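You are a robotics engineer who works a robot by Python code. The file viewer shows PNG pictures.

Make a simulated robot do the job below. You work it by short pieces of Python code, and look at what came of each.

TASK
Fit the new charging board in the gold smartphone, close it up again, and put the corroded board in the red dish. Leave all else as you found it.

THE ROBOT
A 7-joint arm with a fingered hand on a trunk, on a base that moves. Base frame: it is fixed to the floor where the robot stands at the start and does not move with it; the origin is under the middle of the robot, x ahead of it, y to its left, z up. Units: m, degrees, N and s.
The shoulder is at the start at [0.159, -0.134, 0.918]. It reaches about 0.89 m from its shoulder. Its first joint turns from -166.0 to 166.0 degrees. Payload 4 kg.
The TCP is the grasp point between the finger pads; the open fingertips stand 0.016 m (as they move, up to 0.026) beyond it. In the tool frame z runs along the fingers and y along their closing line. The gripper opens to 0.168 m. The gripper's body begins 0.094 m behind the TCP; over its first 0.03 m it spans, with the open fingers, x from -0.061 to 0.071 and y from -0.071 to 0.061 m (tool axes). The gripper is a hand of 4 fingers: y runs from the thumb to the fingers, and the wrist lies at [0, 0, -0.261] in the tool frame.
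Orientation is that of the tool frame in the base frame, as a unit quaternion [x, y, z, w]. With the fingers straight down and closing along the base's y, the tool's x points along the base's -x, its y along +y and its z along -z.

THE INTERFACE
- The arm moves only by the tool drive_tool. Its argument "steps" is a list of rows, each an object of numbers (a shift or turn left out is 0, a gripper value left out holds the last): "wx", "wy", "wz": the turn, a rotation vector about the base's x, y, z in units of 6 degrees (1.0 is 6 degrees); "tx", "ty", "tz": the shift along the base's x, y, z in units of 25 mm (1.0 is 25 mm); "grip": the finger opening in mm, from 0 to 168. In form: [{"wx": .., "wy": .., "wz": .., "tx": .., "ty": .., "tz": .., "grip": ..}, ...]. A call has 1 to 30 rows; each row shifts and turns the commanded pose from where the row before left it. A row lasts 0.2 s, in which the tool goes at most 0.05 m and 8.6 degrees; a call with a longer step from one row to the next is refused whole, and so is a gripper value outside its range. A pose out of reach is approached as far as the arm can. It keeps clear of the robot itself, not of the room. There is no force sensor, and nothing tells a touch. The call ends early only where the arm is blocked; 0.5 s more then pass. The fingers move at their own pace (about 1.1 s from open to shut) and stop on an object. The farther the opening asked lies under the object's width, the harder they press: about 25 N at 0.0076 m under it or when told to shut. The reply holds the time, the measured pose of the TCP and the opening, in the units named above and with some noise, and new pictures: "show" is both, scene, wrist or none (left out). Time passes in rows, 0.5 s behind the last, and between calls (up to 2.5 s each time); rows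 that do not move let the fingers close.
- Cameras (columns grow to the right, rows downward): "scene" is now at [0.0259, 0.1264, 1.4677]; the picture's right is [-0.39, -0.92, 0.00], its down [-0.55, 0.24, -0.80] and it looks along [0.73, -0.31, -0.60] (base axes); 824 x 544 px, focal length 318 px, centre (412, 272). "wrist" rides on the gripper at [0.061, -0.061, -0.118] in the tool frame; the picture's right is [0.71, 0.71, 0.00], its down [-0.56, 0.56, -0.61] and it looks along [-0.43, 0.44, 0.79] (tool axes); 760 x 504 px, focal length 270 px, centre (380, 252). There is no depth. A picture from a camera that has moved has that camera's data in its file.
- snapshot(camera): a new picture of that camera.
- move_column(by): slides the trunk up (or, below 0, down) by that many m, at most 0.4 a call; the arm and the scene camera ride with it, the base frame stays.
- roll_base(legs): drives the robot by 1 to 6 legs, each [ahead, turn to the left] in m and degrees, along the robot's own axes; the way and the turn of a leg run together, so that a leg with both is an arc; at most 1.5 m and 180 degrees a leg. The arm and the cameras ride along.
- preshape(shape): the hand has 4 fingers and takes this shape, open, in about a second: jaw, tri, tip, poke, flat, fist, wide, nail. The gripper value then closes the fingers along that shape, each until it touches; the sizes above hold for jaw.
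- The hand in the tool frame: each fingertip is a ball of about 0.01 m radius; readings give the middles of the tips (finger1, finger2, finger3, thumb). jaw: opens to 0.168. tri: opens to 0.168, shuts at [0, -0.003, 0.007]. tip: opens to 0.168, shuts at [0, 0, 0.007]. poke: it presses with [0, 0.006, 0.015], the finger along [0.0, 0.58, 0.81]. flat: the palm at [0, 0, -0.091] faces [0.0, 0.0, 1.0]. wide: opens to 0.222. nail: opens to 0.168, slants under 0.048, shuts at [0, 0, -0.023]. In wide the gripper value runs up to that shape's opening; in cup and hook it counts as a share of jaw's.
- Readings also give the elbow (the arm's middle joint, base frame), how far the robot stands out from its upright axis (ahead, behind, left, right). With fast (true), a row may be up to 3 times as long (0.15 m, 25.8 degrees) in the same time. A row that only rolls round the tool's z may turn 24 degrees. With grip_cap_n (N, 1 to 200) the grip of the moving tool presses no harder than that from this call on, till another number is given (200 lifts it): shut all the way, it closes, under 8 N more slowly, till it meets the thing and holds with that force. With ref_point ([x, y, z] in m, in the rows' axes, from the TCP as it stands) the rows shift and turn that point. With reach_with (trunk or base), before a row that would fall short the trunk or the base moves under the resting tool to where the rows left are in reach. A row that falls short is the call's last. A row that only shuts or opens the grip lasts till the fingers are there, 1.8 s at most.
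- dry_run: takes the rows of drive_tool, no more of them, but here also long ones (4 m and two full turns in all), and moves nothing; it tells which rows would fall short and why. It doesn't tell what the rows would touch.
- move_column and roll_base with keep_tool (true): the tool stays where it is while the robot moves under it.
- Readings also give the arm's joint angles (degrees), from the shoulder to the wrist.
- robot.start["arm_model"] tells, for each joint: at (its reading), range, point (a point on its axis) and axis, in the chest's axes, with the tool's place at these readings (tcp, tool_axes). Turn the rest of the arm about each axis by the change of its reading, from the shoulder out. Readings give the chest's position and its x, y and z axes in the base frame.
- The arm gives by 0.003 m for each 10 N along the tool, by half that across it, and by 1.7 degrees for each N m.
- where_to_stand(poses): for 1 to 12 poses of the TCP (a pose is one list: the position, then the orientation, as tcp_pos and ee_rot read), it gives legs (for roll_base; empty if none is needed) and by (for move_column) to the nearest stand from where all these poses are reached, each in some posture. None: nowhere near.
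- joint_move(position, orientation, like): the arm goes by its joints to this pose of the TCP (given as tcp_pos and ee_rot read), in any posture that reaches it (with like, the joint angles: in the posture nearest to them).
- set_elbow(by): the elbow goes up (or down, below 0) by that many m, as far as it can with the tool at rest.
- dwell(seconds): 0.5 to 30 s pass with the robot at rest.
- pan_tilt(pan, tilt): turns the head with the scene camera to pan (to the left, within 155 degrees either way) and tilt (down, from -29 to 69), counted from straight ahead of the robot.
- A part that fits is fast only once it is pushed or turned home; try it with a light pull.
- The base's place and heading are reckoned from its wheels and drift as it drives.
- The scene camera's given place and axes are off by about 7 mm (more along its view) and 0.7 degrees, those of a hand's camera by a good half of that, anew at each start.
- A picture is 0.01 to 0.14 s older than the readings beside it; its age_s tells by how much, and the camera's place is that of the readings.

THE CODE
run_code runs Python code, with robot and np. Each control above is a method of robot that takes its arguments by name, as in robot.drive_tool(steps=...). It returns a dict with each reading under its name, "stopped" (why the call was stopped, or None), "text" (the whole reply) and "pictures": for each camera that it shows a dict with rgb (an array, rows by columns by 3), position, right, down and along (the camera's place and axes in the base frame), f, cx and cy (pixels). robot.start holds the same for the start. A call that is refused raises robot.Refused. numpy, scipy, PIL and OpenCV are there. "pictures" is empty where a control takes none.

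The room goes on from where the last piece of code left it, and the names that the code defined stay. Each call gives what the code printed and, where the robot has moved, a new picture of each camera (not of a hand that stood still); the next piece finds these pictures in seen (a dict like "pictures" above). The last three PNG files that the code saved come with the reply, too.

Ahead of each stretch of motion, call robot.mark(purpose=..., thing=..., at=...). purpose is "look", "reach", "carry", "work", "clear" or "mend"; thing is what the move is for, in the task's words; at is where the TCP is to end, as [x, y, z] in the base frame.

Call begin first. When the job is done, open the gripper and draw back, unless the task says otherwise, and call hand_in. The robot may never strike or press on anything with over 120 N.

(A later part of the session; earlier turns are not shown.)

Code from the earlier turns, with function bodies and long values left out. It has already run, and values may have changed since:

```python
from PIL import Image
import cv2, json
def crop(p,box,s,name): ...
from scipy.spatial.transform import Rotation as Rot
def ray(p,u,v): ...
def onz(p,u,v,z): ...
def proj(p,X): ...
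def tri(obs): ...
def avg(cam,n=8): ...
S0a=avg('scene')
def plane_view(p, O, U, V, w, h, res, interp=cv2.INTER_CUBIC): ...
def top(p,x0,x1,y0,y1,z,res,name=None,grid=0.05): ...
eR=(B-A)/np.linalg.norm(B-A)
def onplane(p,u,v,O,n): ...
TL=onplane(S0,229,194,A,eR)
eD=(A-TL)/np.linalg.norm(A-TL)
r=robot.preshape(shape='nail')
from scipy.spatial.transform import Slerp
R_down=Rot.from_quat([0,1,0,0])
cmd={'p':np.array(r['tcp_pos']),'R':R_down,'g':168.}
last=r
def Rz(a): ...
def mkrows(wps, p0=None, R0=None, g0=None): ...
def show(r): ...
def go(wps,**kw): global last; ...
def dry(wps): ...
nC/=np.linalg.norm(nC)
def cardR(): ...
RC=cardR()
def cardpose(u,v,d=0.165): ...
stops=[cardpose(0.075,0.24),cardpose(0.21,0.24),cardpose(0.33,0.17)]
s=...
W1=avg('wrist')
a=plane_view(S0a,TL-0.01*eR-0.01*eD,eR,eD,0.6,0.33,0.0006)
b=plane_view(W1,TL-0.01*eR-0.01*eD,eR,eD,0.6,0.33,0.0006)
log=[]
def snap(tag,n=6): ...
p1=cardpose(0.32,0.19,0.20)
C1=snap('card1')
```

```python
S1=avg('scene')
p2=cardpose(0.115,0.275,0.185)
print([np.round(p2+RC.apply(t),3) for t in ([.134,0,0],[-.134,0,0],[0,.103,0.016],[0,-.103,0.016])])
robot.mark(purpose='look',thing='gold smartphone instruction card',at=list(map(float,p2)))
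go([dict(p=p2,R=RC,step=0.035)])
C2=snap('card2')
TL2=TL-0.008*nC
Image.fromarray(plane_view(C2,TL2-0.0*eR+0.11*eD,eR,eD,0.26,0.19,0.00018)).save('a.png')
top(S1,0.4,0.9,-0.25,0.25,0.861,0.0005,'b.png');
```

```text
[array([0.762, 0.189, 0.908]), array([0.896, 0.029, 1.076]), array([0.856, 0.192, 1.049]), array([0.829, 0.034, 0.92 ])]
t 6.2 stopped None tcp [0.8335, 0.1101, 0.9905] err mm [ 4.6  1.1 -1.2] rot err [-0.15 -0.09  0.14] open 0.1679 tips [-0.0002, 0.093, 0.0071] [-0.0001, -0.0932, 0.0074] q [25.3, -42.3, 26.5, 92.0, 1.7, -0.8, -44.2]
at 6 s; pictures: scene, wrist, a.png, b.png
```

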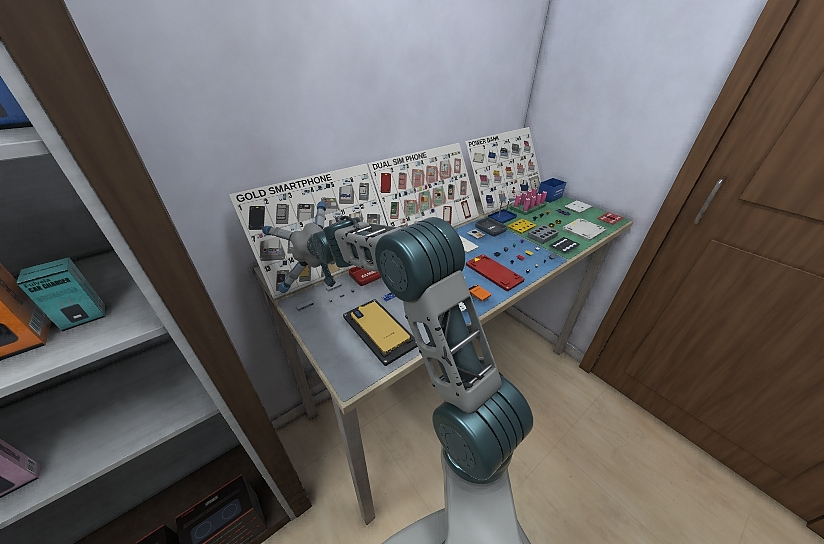

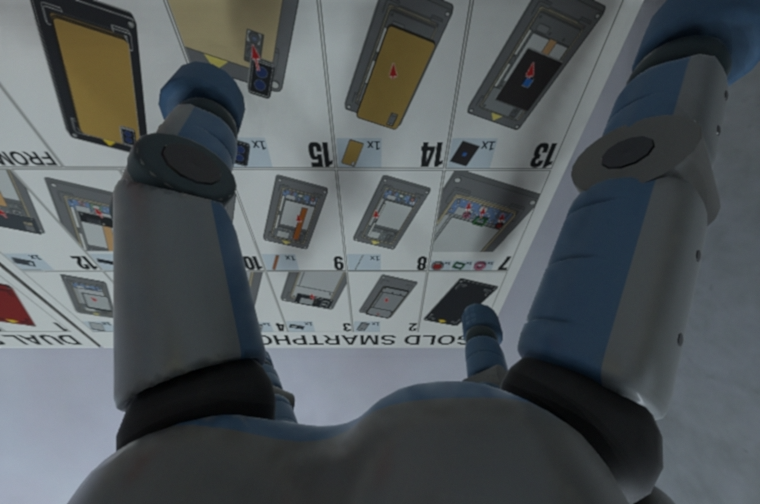

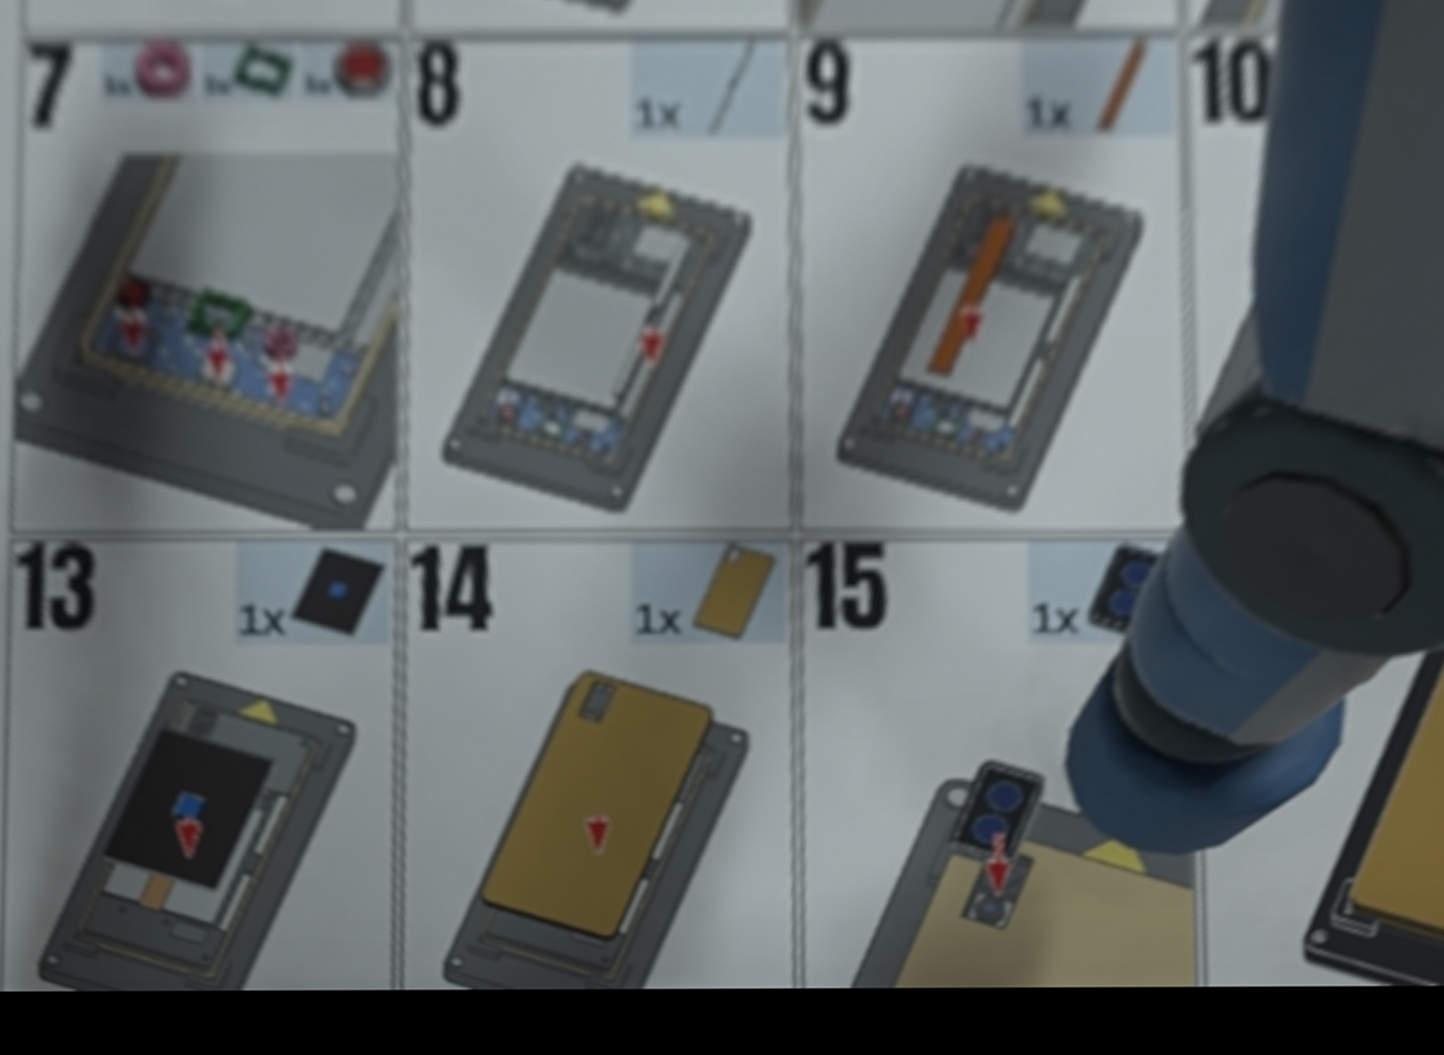

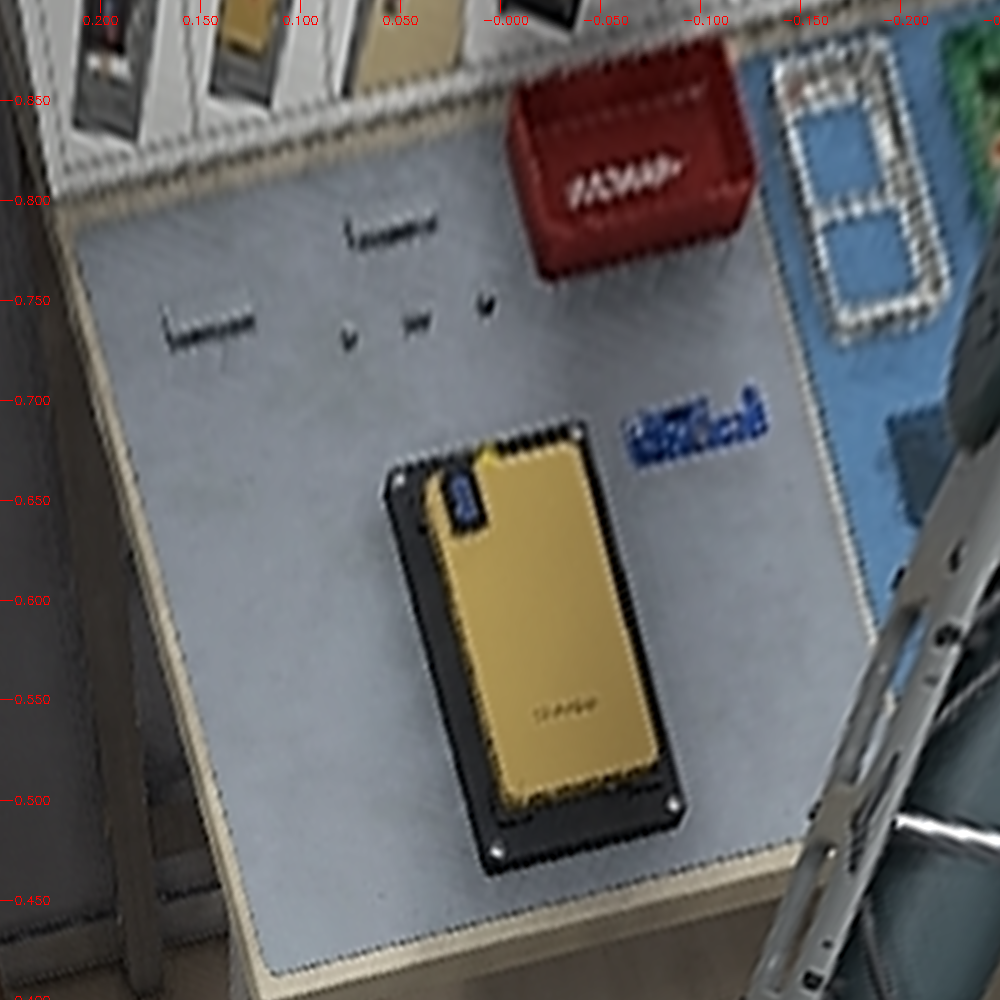

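```python
PH=15.0
def RD(psi): return Rz(psi)*R_down
pA=np.array([0.70,0.03,0.95])
dry([dict(p=[0.75,0.07,0.99],R=Slerp([0,1],Rot.concatenate([RC,RD(PH)]))(0.6)),dict(p=pA,R=RD(PH))])
robot.mark(purpose='reach',thing='camera lens cover of the gold smartphone',at=[0.645,0.02,0.87])
go([dict(p=[0.75,0.07,0.99],R=Slerp([0,1],Rot.concatenate([RC,RD(PH)]))(0.6)),dict(p=pA,R=RD(PH))])
V1=snap('mat1')
top(V1,0.55,0.85,-0.12,0.22,0.861,0.00028,'a.png');
```

```text
every row is in reach
fingertips at the last pose, as now bent (base frame): [[0.583, -0.001, 0.961], [0.678, 0.121, 0.941], [0.822, 0.063, 0.961], [0.726, -0.059, 0.941]]
t 8.9 stopped None tcp [0.7037, 0.0317, 0.9484] err mm [ 3.7  1.7 -1.6] rot err [0.11 0.01 0.06] open 0.1679 tips [-0.0002, 0.093, 0.0071] [-0.0001, -0.0932, 0.0074] q [-0.5, 0.8, 40.5, 49.8, -23.9, 89.8, -81.4]
at 9 s; pictures: scene, wrist, a.png
```

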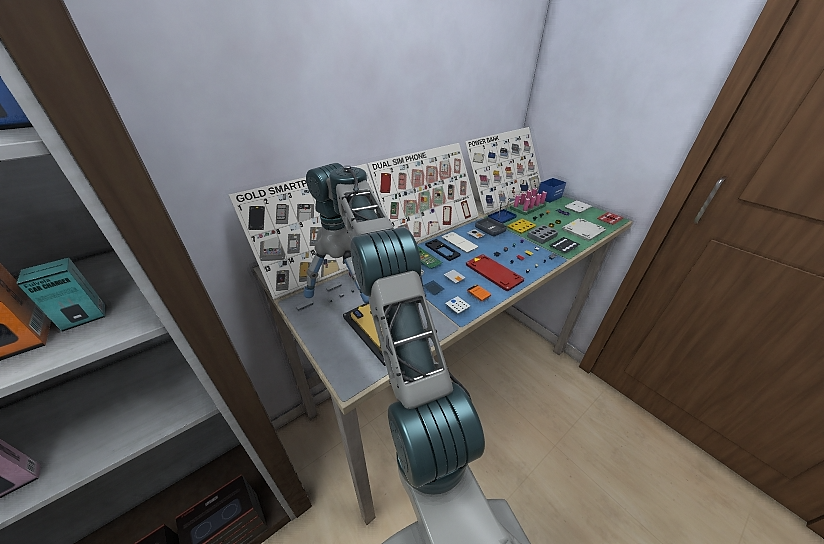

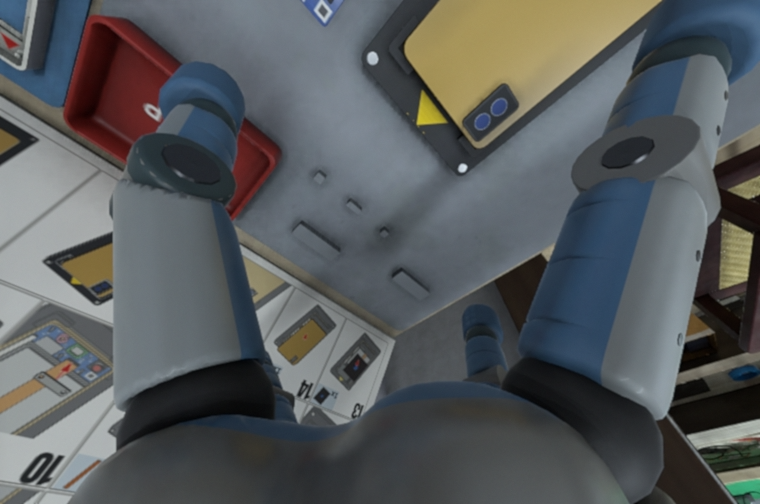

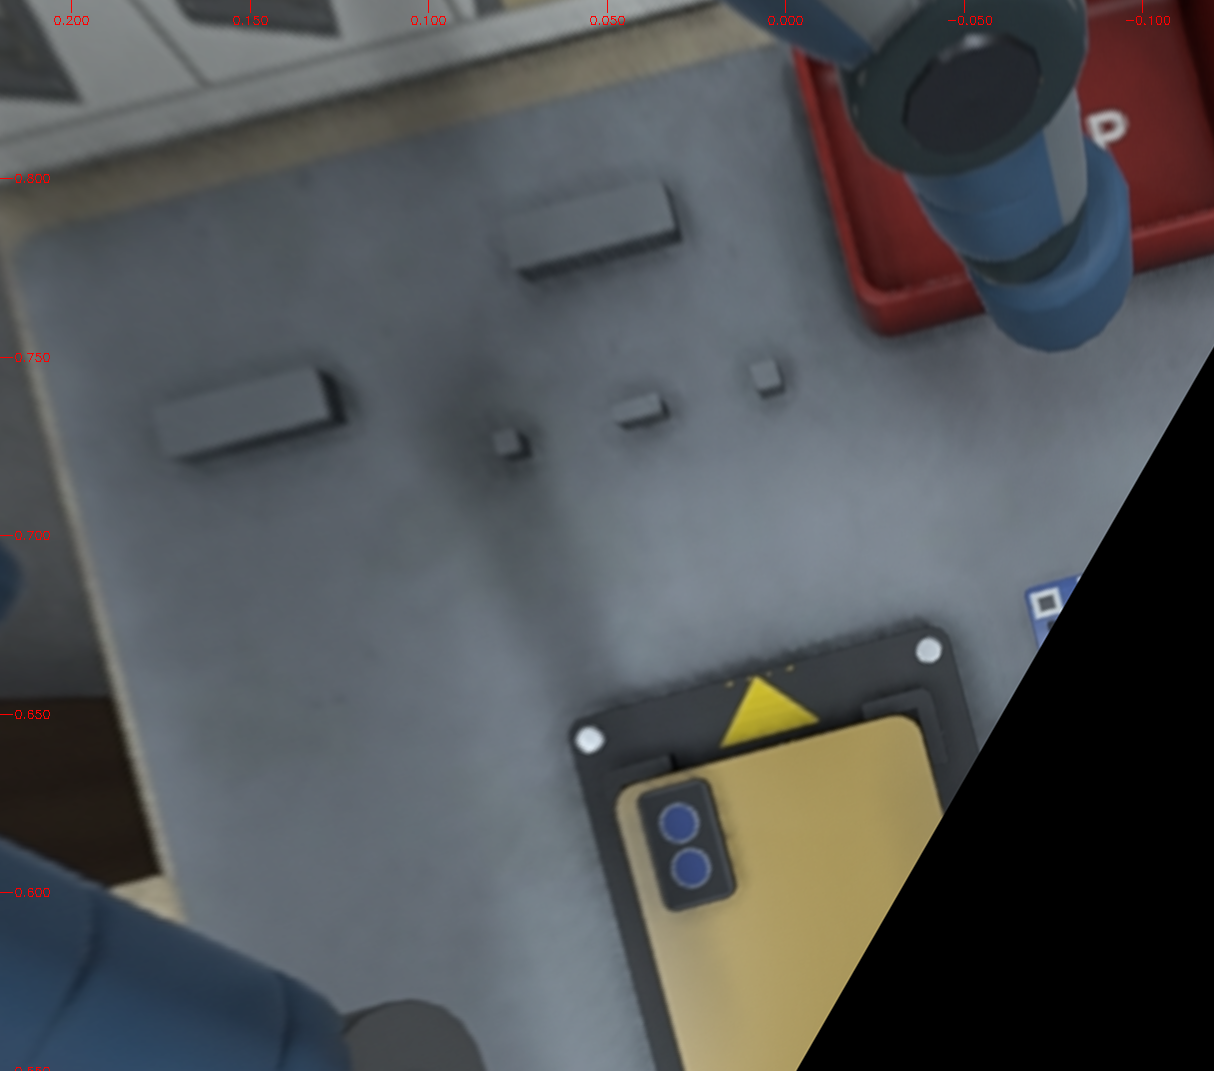

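```python
for w in log:
    R=Rot.from_quat(w['quat'])
    M=np.stack([w['right'],w['down'],w['along']],1)
    print(w['tag'],R.inv().apply(w['position']-w['tcp']),(R.inv().as_matrix()@M).T.ravel(),w['f'])
for i in range(4):
    p=robot.snapshot(camera='wrist')['pictures']['wrist']; print(p['position'],p['right'],p['along'],p['age_s'])
print(last['text'])
```

```text
start [ 0.0594 -0.0607 -0.1189] [ 0.7073  0.7069  0.0011 -0.5566  0.5578 -0.6156 -0.4359  0.4348  0.788 ] 269.9
card1 [ 0.0589 -0.0595 -0.1179] [ 0.7085  0.7056 -0.0019 -0.5585  0.5592 -0.6128 -0.4314  0.4352  0.7903] 269.9
card2 [ 0.0608 -0.0593 -0.1194] [ 0.7073  0.7069  0.002  -0.5566  0.5586 -0.615  -0.4358  0.4339  0.7885] 269.9
mat1 [ 0.0621 -0.0627 -0.1191] [ 0.7066  0.7076 -0.0004 -0.5584  0.5573 -0.6145 -0.4346  0.4344  0.789 ] 269.9
[ 0.6601 -0.0452  1.0674] [-0.8662  0.4997  0.0016] [ 0.3066  0.534  -0.788 ] 0.093
[ 0.6601 -0.0452  1.0674] [-0.8662  0.4997  0.0016] [ 0.3066  0.534  -0.788 ] 0.093
[ 0.6601 -0.0452  1.0674] [-0.8662  0.4997  0.0016] [ 0.3066  0.534  -0.788 ] 0.093
[ 0.6601 -0.0452  1.0674] [-0.8662  0.4997  0.0016] [ 0.3066  0.534  -0.788 ] 0.093
t: 8.9
tcp_pos: [0.7037, 0.0317, 0.9484]
ee_rot: [-0.131, 0.991, 0.001, 0.0]
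opening: 0.1679
shape: nail
fingertips: [[0.124, 0.0, -0.013], [-0.0002, 0.093, 0.0071], [-0.1245, 0.0, -0.0122], [-0.0001, -0.0932, 0.0074]]
joint angles: [-0.5, 0.8, 40.5, 49.8, -23.9, 89.8, -81.4]
elbow: [0.4234, -0.0003, 1.1745]
joints allow a turn about the tool's z of: [300.0, -90.0]
trunk travel left (down, up): [-0.481, 0.109]
robot x, y, heading: [0.0012, -0.0034, -0.2]
stands out: [0.839, 0.255, 0.267, 0.267]
chest position: [0.0009, 0.0002, 0.998]
chest axes: [[1.0, 0.0, -0.0002], [0.0, 1.0, 0.0001], [0.0002, -0.0001, 1.0]]
head pan, tilt: [-23.1, 37.1]
at 9 s; pictures: none, as the robot has not moved
```

```python
robot.mark(purpose='reach',thing='camera lens cover of the gold smartphone',at=[0.62,0.021,0.87])
go([dict(p=[0.617,0.020,0.912],g=30,step=0.02)])
V2=snap('lens_hover')
print(last['text'])
crop(V2,(230,100,530,400),4,'a.png');
```

```text
t 10.4 stopped None tcp [0.6186, 0.0216, 0.9099] err mm [ 1.6  1.6 -2.1] rot err [ 0.01 -0.11 -0.05] open 0.0768 tips [-0.0005, 0.0502, 0.0071] [-0.0007, -0.0465, 0.0065] q [47.6, -57.0, 51.0, 38.8, -69.7, 90.1, -25.9]
t: 10.4
tcp_pos: [0.6186, 0.0216, 0.9099]
ee_rot: [-0.13, 0.991, 0.0, 0.001]
opening: 0.0768
shape: nail
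fingertips: [[0.124, 0.0, -0.013], [-0.0005, 0.0502, 0.0071], [-0.1245, 0.0, -0.0122], [-0.0007, -0.0465, 0.0065]]
joint angles: [47.6, -57.0, 51.0, 38.8, -69.7, 90.1, -25.9]
elbow: [0.3925, -0.0825, 1.1361]
joints allow a turn about the tool's z of: [330.0, -150.0]
trunk travel left (down, up): [-0.481, 0.109]
robot x, y, heading: [0.0012, -0.0034, -0.2]
stands out: [0.755, 0.255, 0.267, 0.267]
chest position: [0.001, 0.0005, 0.9973]
chest axes: [[1.0, 0.0, -0.0003], [0.0, 1.0, -0.0002], [0.0003, 0.0002, 1.0]]
head pan, tilt: [-23.1, 37.1]
at 11 s; pictures: scene, wrist, a.png
```

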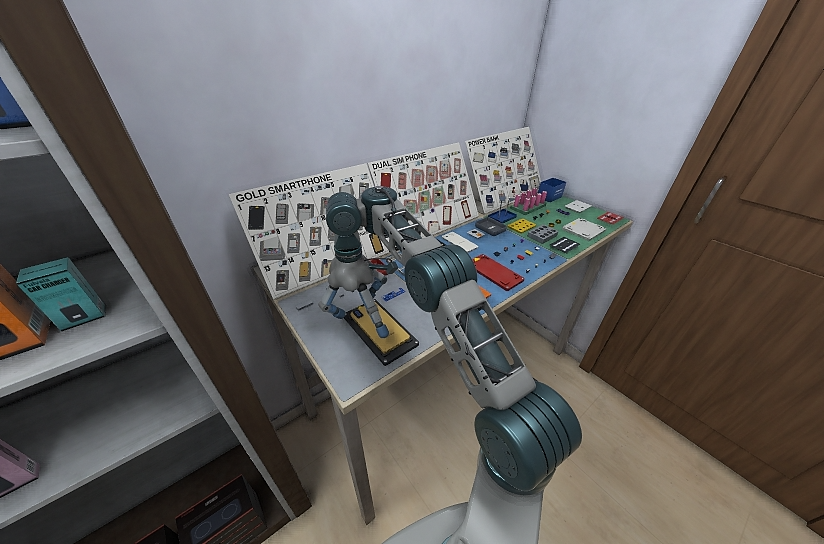

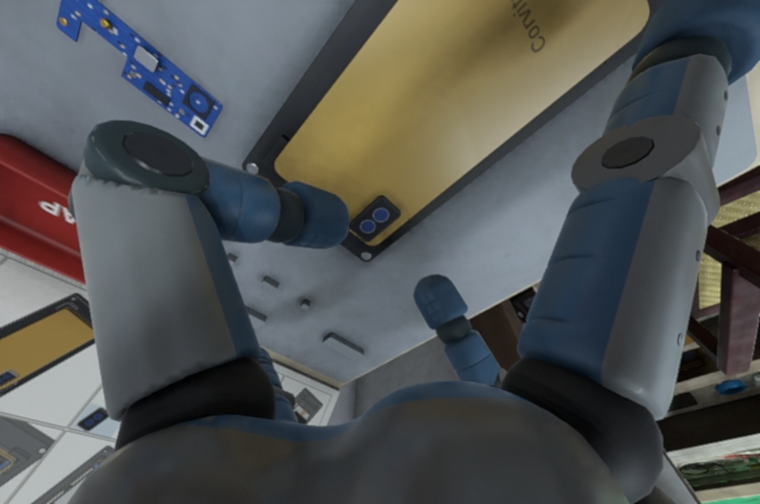

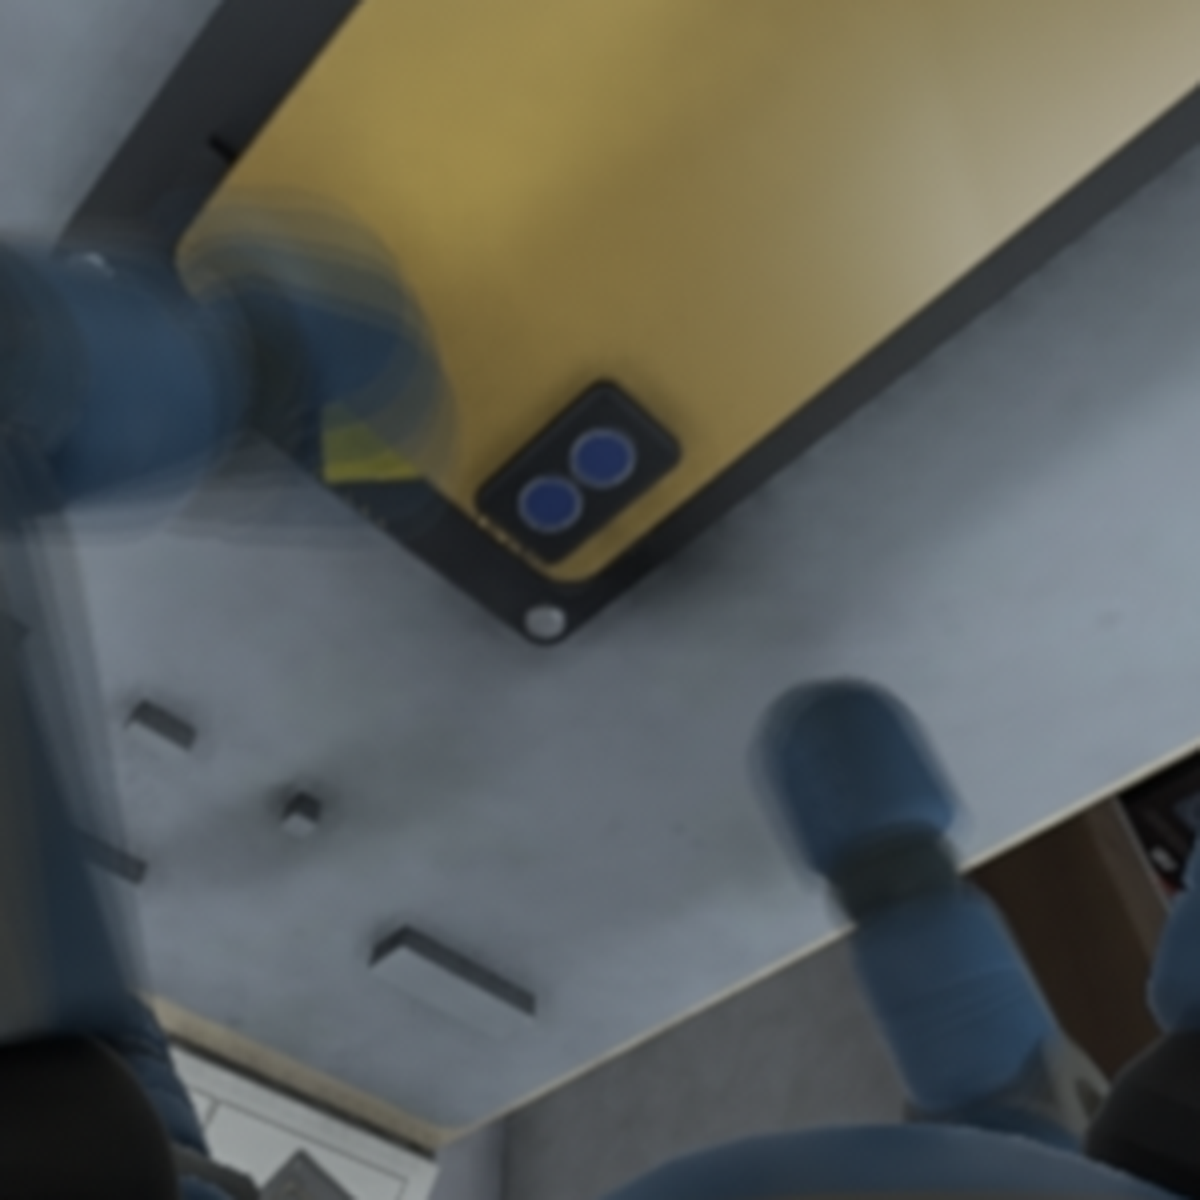

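```python
log.pop()
last=robot.dwell(seconds=0.5); show(last); print(last['text'])
V2=snap('lens_hover')
crop(V2,(230,100,530,400),4,'a.png');
crop(avg('scene'),(300,250,440,380),8,'b.png');
```

```text
t 11.6 stopped None tcp [0.6188, 0.0213, 0.9103] err mm [ 1.8  1.3 -1.7] rot err [ 0.11  0.01 -0.05] open 0.0272 tips [0.0001, 0.0207, -0.0281] [-0.0004, -0.02, -0.0254] q [47.5, -56.7, 50.8, 39.2, -69.7, 90.0, -26.1]
t: 11.6
tcp_pos: [0.6188, 0.0213, 0.9103]
ee_rot: [-0.13, 0.991, 0.001, 0.0]
opening: 0.0272
shape: nail
fingertips: [[0.1191, 0.0003, -0.0085], [0.0001, 0.0207, -0.0281], [-0.1194, 0.0004, -0.0089], [-0.0004, -0.02, -0.0254]]
joint angles: [47.5, -56.7, 50.8, 39.2, -69.7, 90.0, -26.1]
elbow: [0.3947, -0.0841, 1.1353]
trunk travel left (down, up): [-0.481, 0.109]
robot x, y, heading: [0.0012, -0.0034, -0.2]
stands out: [0.749, 0.255, 0.267, 0.267]
chest position: [0.0007, 0.0003, 0.9973]
chest axes: [[1.0, 0.0, -0.0001], [0.0, 1.0, 0.0], [0.0001, 0.0, 1.0]]
head pan, tilt: [-23.1, 37.1]
at 12 s; pictures: scene, wrist, a.png, b.png
```

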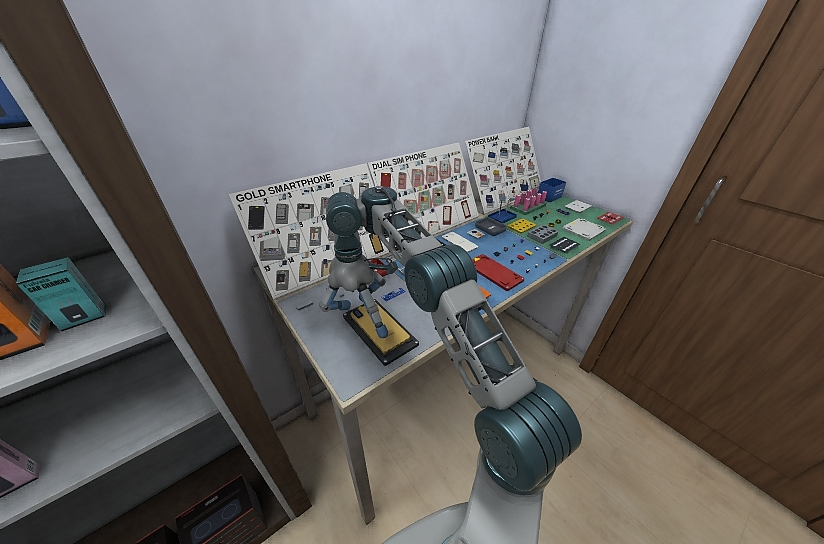

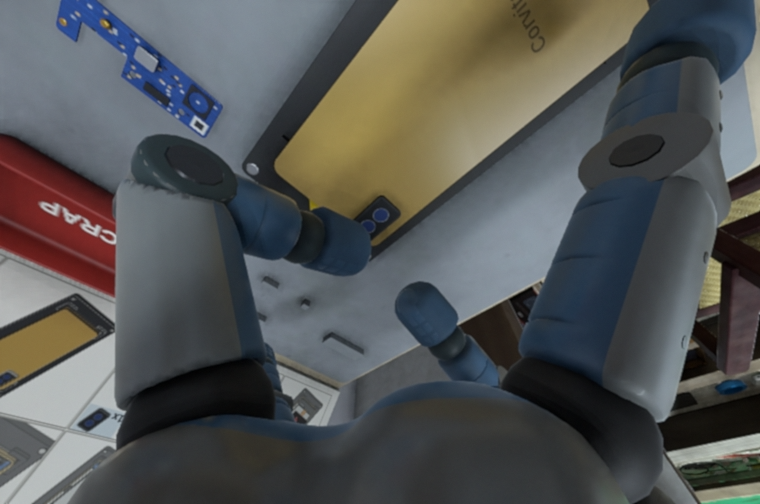

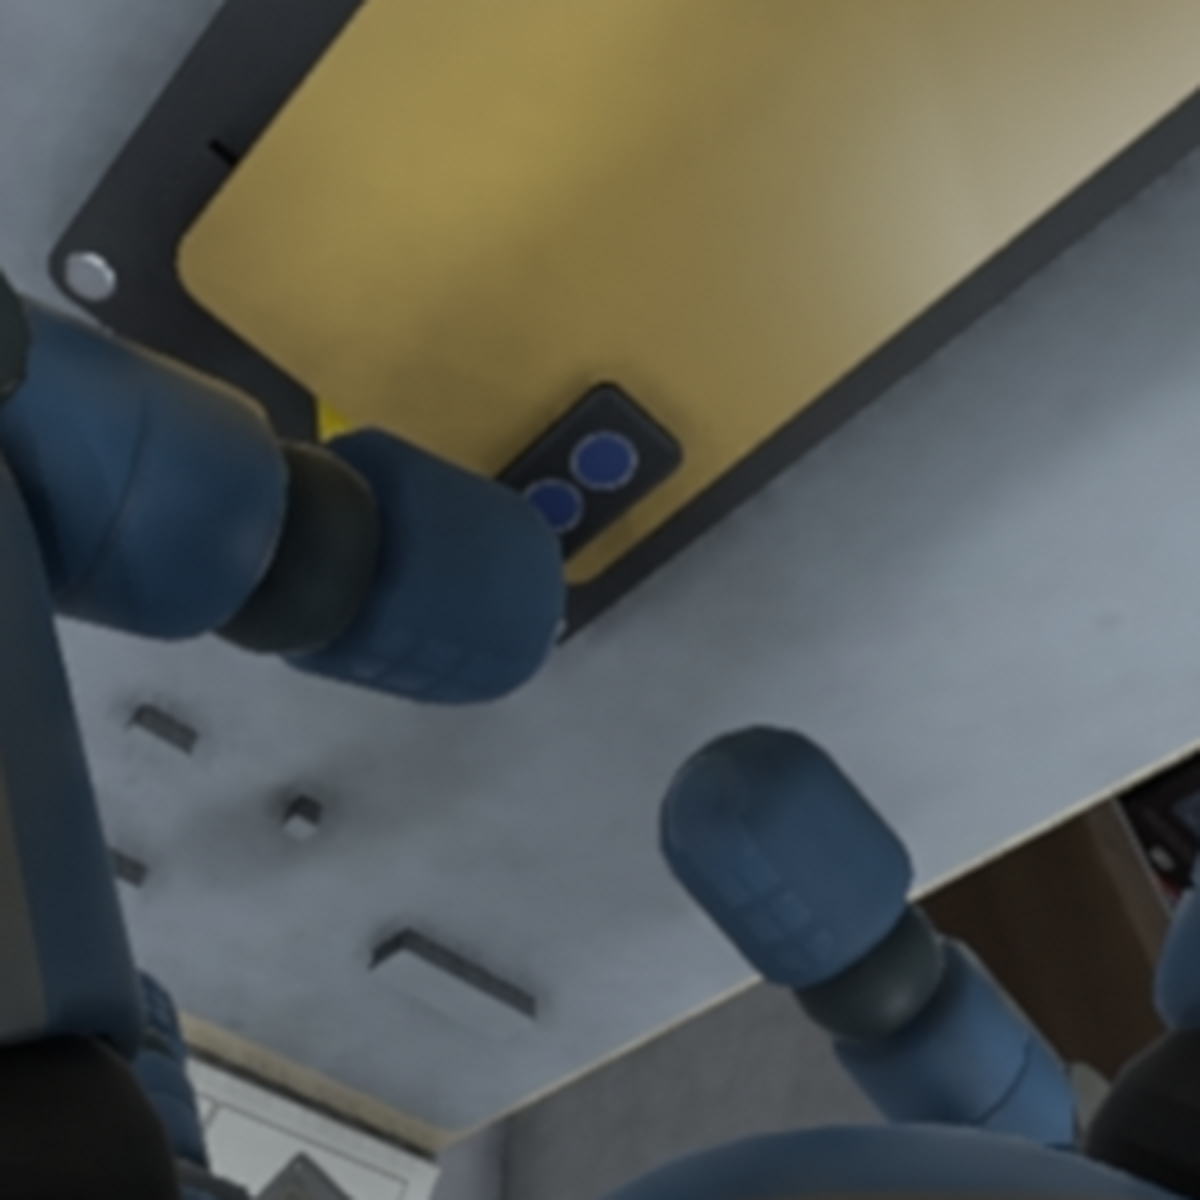

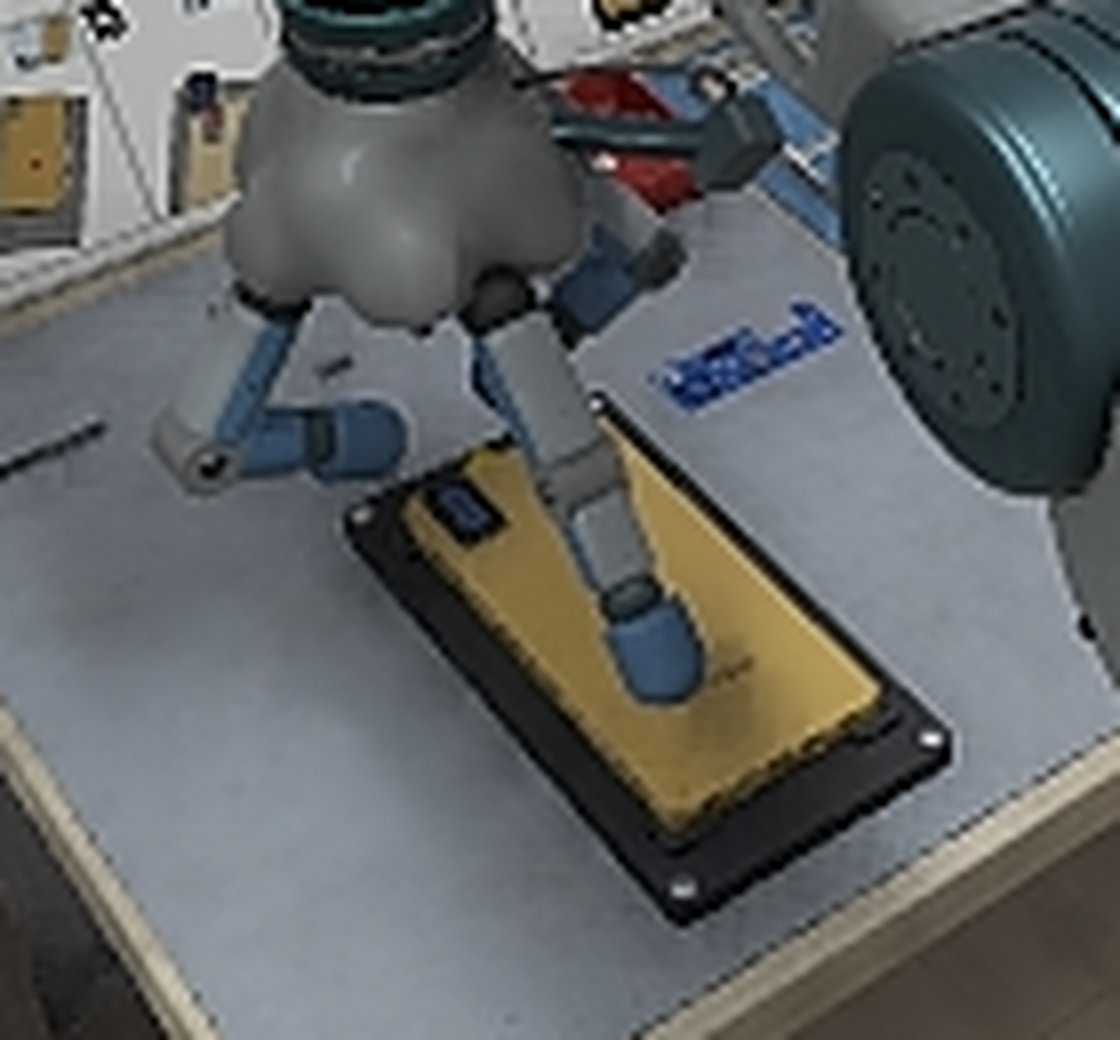

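```python
camT=dict(position=np.array([0.0607,-0.0607,-0.1187]),right=np.array([0.7071,0.7071,0]),down=np.array([-0.5578,0.5578,-0.6145]),along=np.array([-0.4345,0.4345,0.7889]),f=269.9,cx=380.,cy=252.)
def toolcam(w): q=dict(camT); q['rgb']=w['rgb']; return q
def gam(im,g=0.6): return (255*(im/255.)**g).astype(np.uint8)
im=gam(plane_view(toolcam(V2),[0,-0.1,-0.1],[0,1,0],[0,0,1],0.2,0.13,0.00015)).copy()
for t in V2['tips'][[1,3]]:
    cv2.circle(im,(int((t[1]+0.1)/0.00015),int((t[2]+0.1)/0.00015)),4,(255,0,0),-1)
Image.fromarray(im).save('a.png')
crop(gam(V2['rgb'],0.5),(290,190,480,370),7,'b.png');
print(proj(camT,V2['tips']))
```

```text
[[638.7482  48.9076]
 [409.8078 299.6957]
 [261.3583 346.5656]
 [346.9604 250.743 ]]
at 12 s; pictures: a.png, b.png
```

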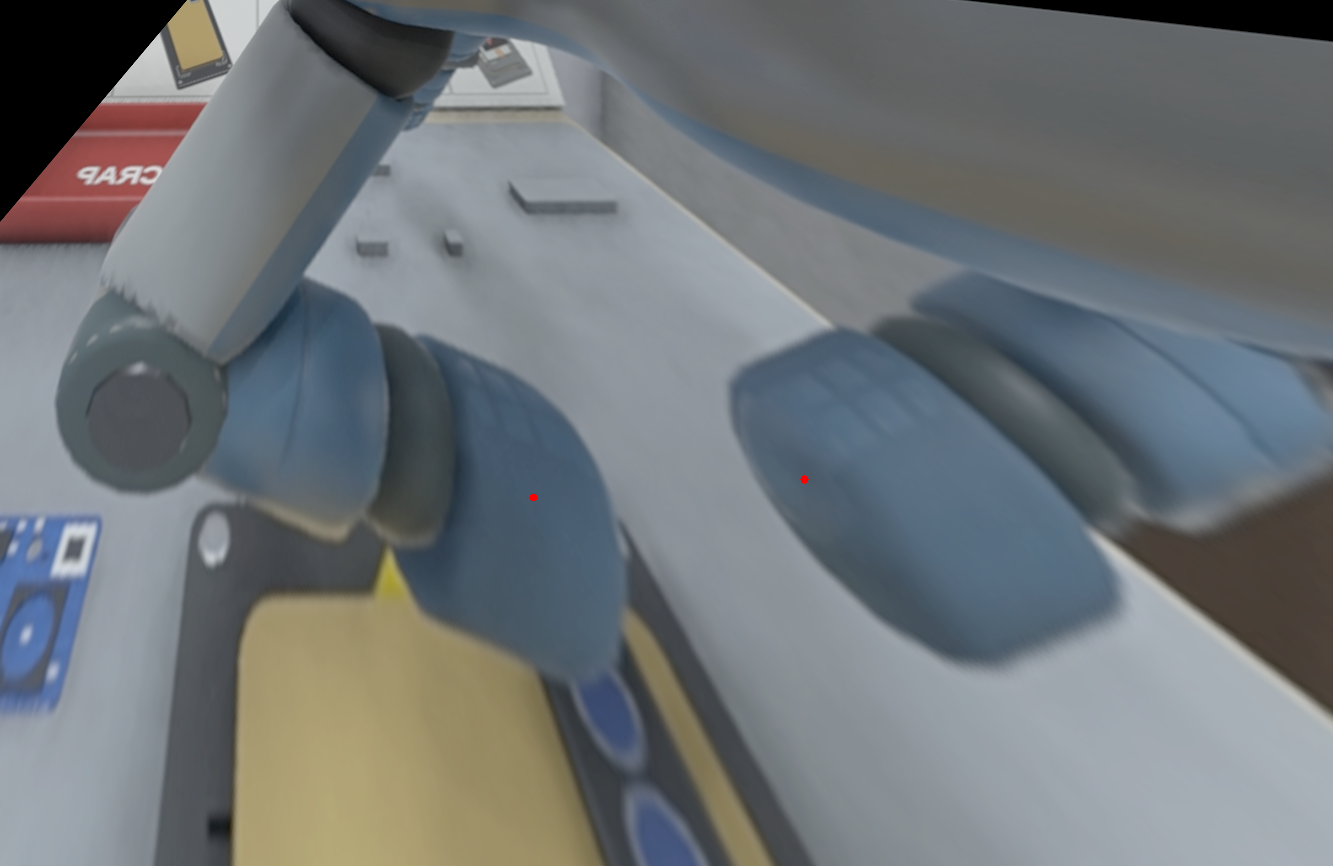

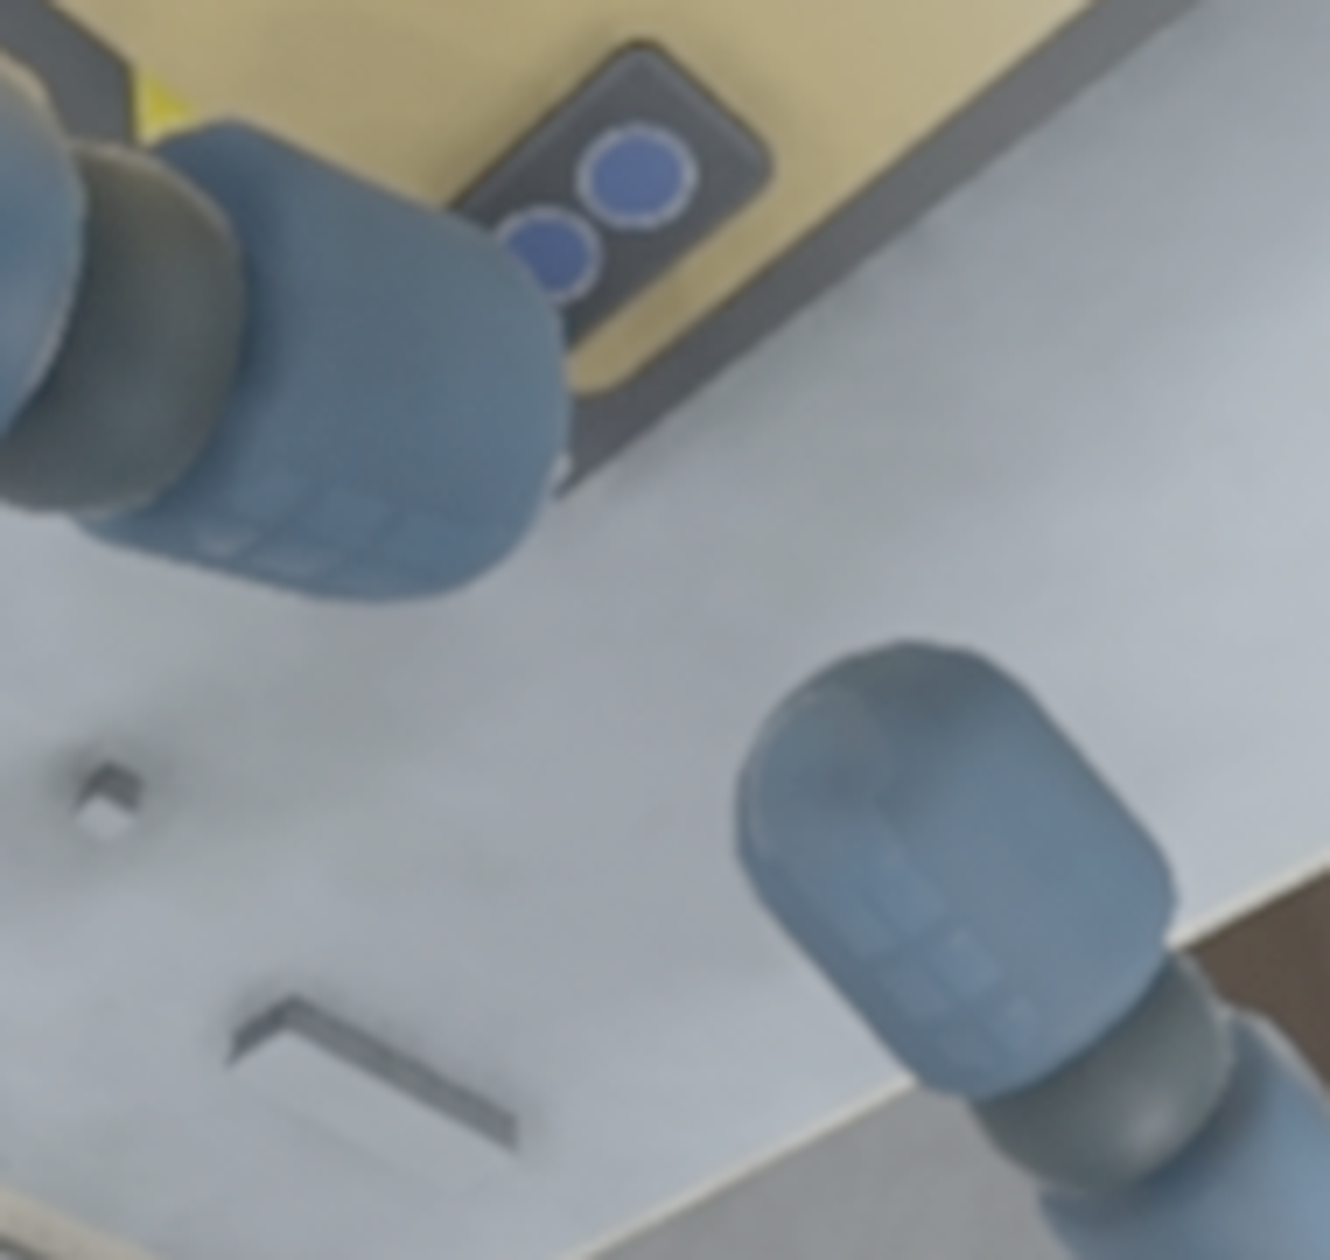

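```python
last=robot.dwell(seconds=1.0); show(last); print(last['fingertips'])
V2b=snap('lens_hover_b')
a=np.hstack([gam(V1['rgb'][0:260,520:760]),gam(V2['rgb'][0:260,520:760]),gam(V2b['rgb'][0:260,520:760])])
crop(a,(0,0,720,260),2,'a.png')
print(V2['position'],V2b['position'])
```

```text
t 12.6 stopped None tcp [0.6188, 0.0213, 0.9103] err mm [ 1.8  1.3 -1.7] rot err [ 0.11  0.01 -0.05] open 0.0295 tips [0.0003, 0.0233, -0.0232] [-0.0001, -0.0244, -0.0242] q [47.5, -56.7, 50.8, 39.2, -69.7, 90.0, -26.1]
[[0.1241, -0.0003, -0.0136], [0.0003, 0.0233, -0.0232], [-0.1236, -0.0002, -0.0131], [-0.0001, -0.0244, -0.0242]]
[ 0.5749 -0.0533  1.0298] [ 0.5749 -0.0533  1.0297]
at 13 s; pictures: scene, wrist, a.png
```

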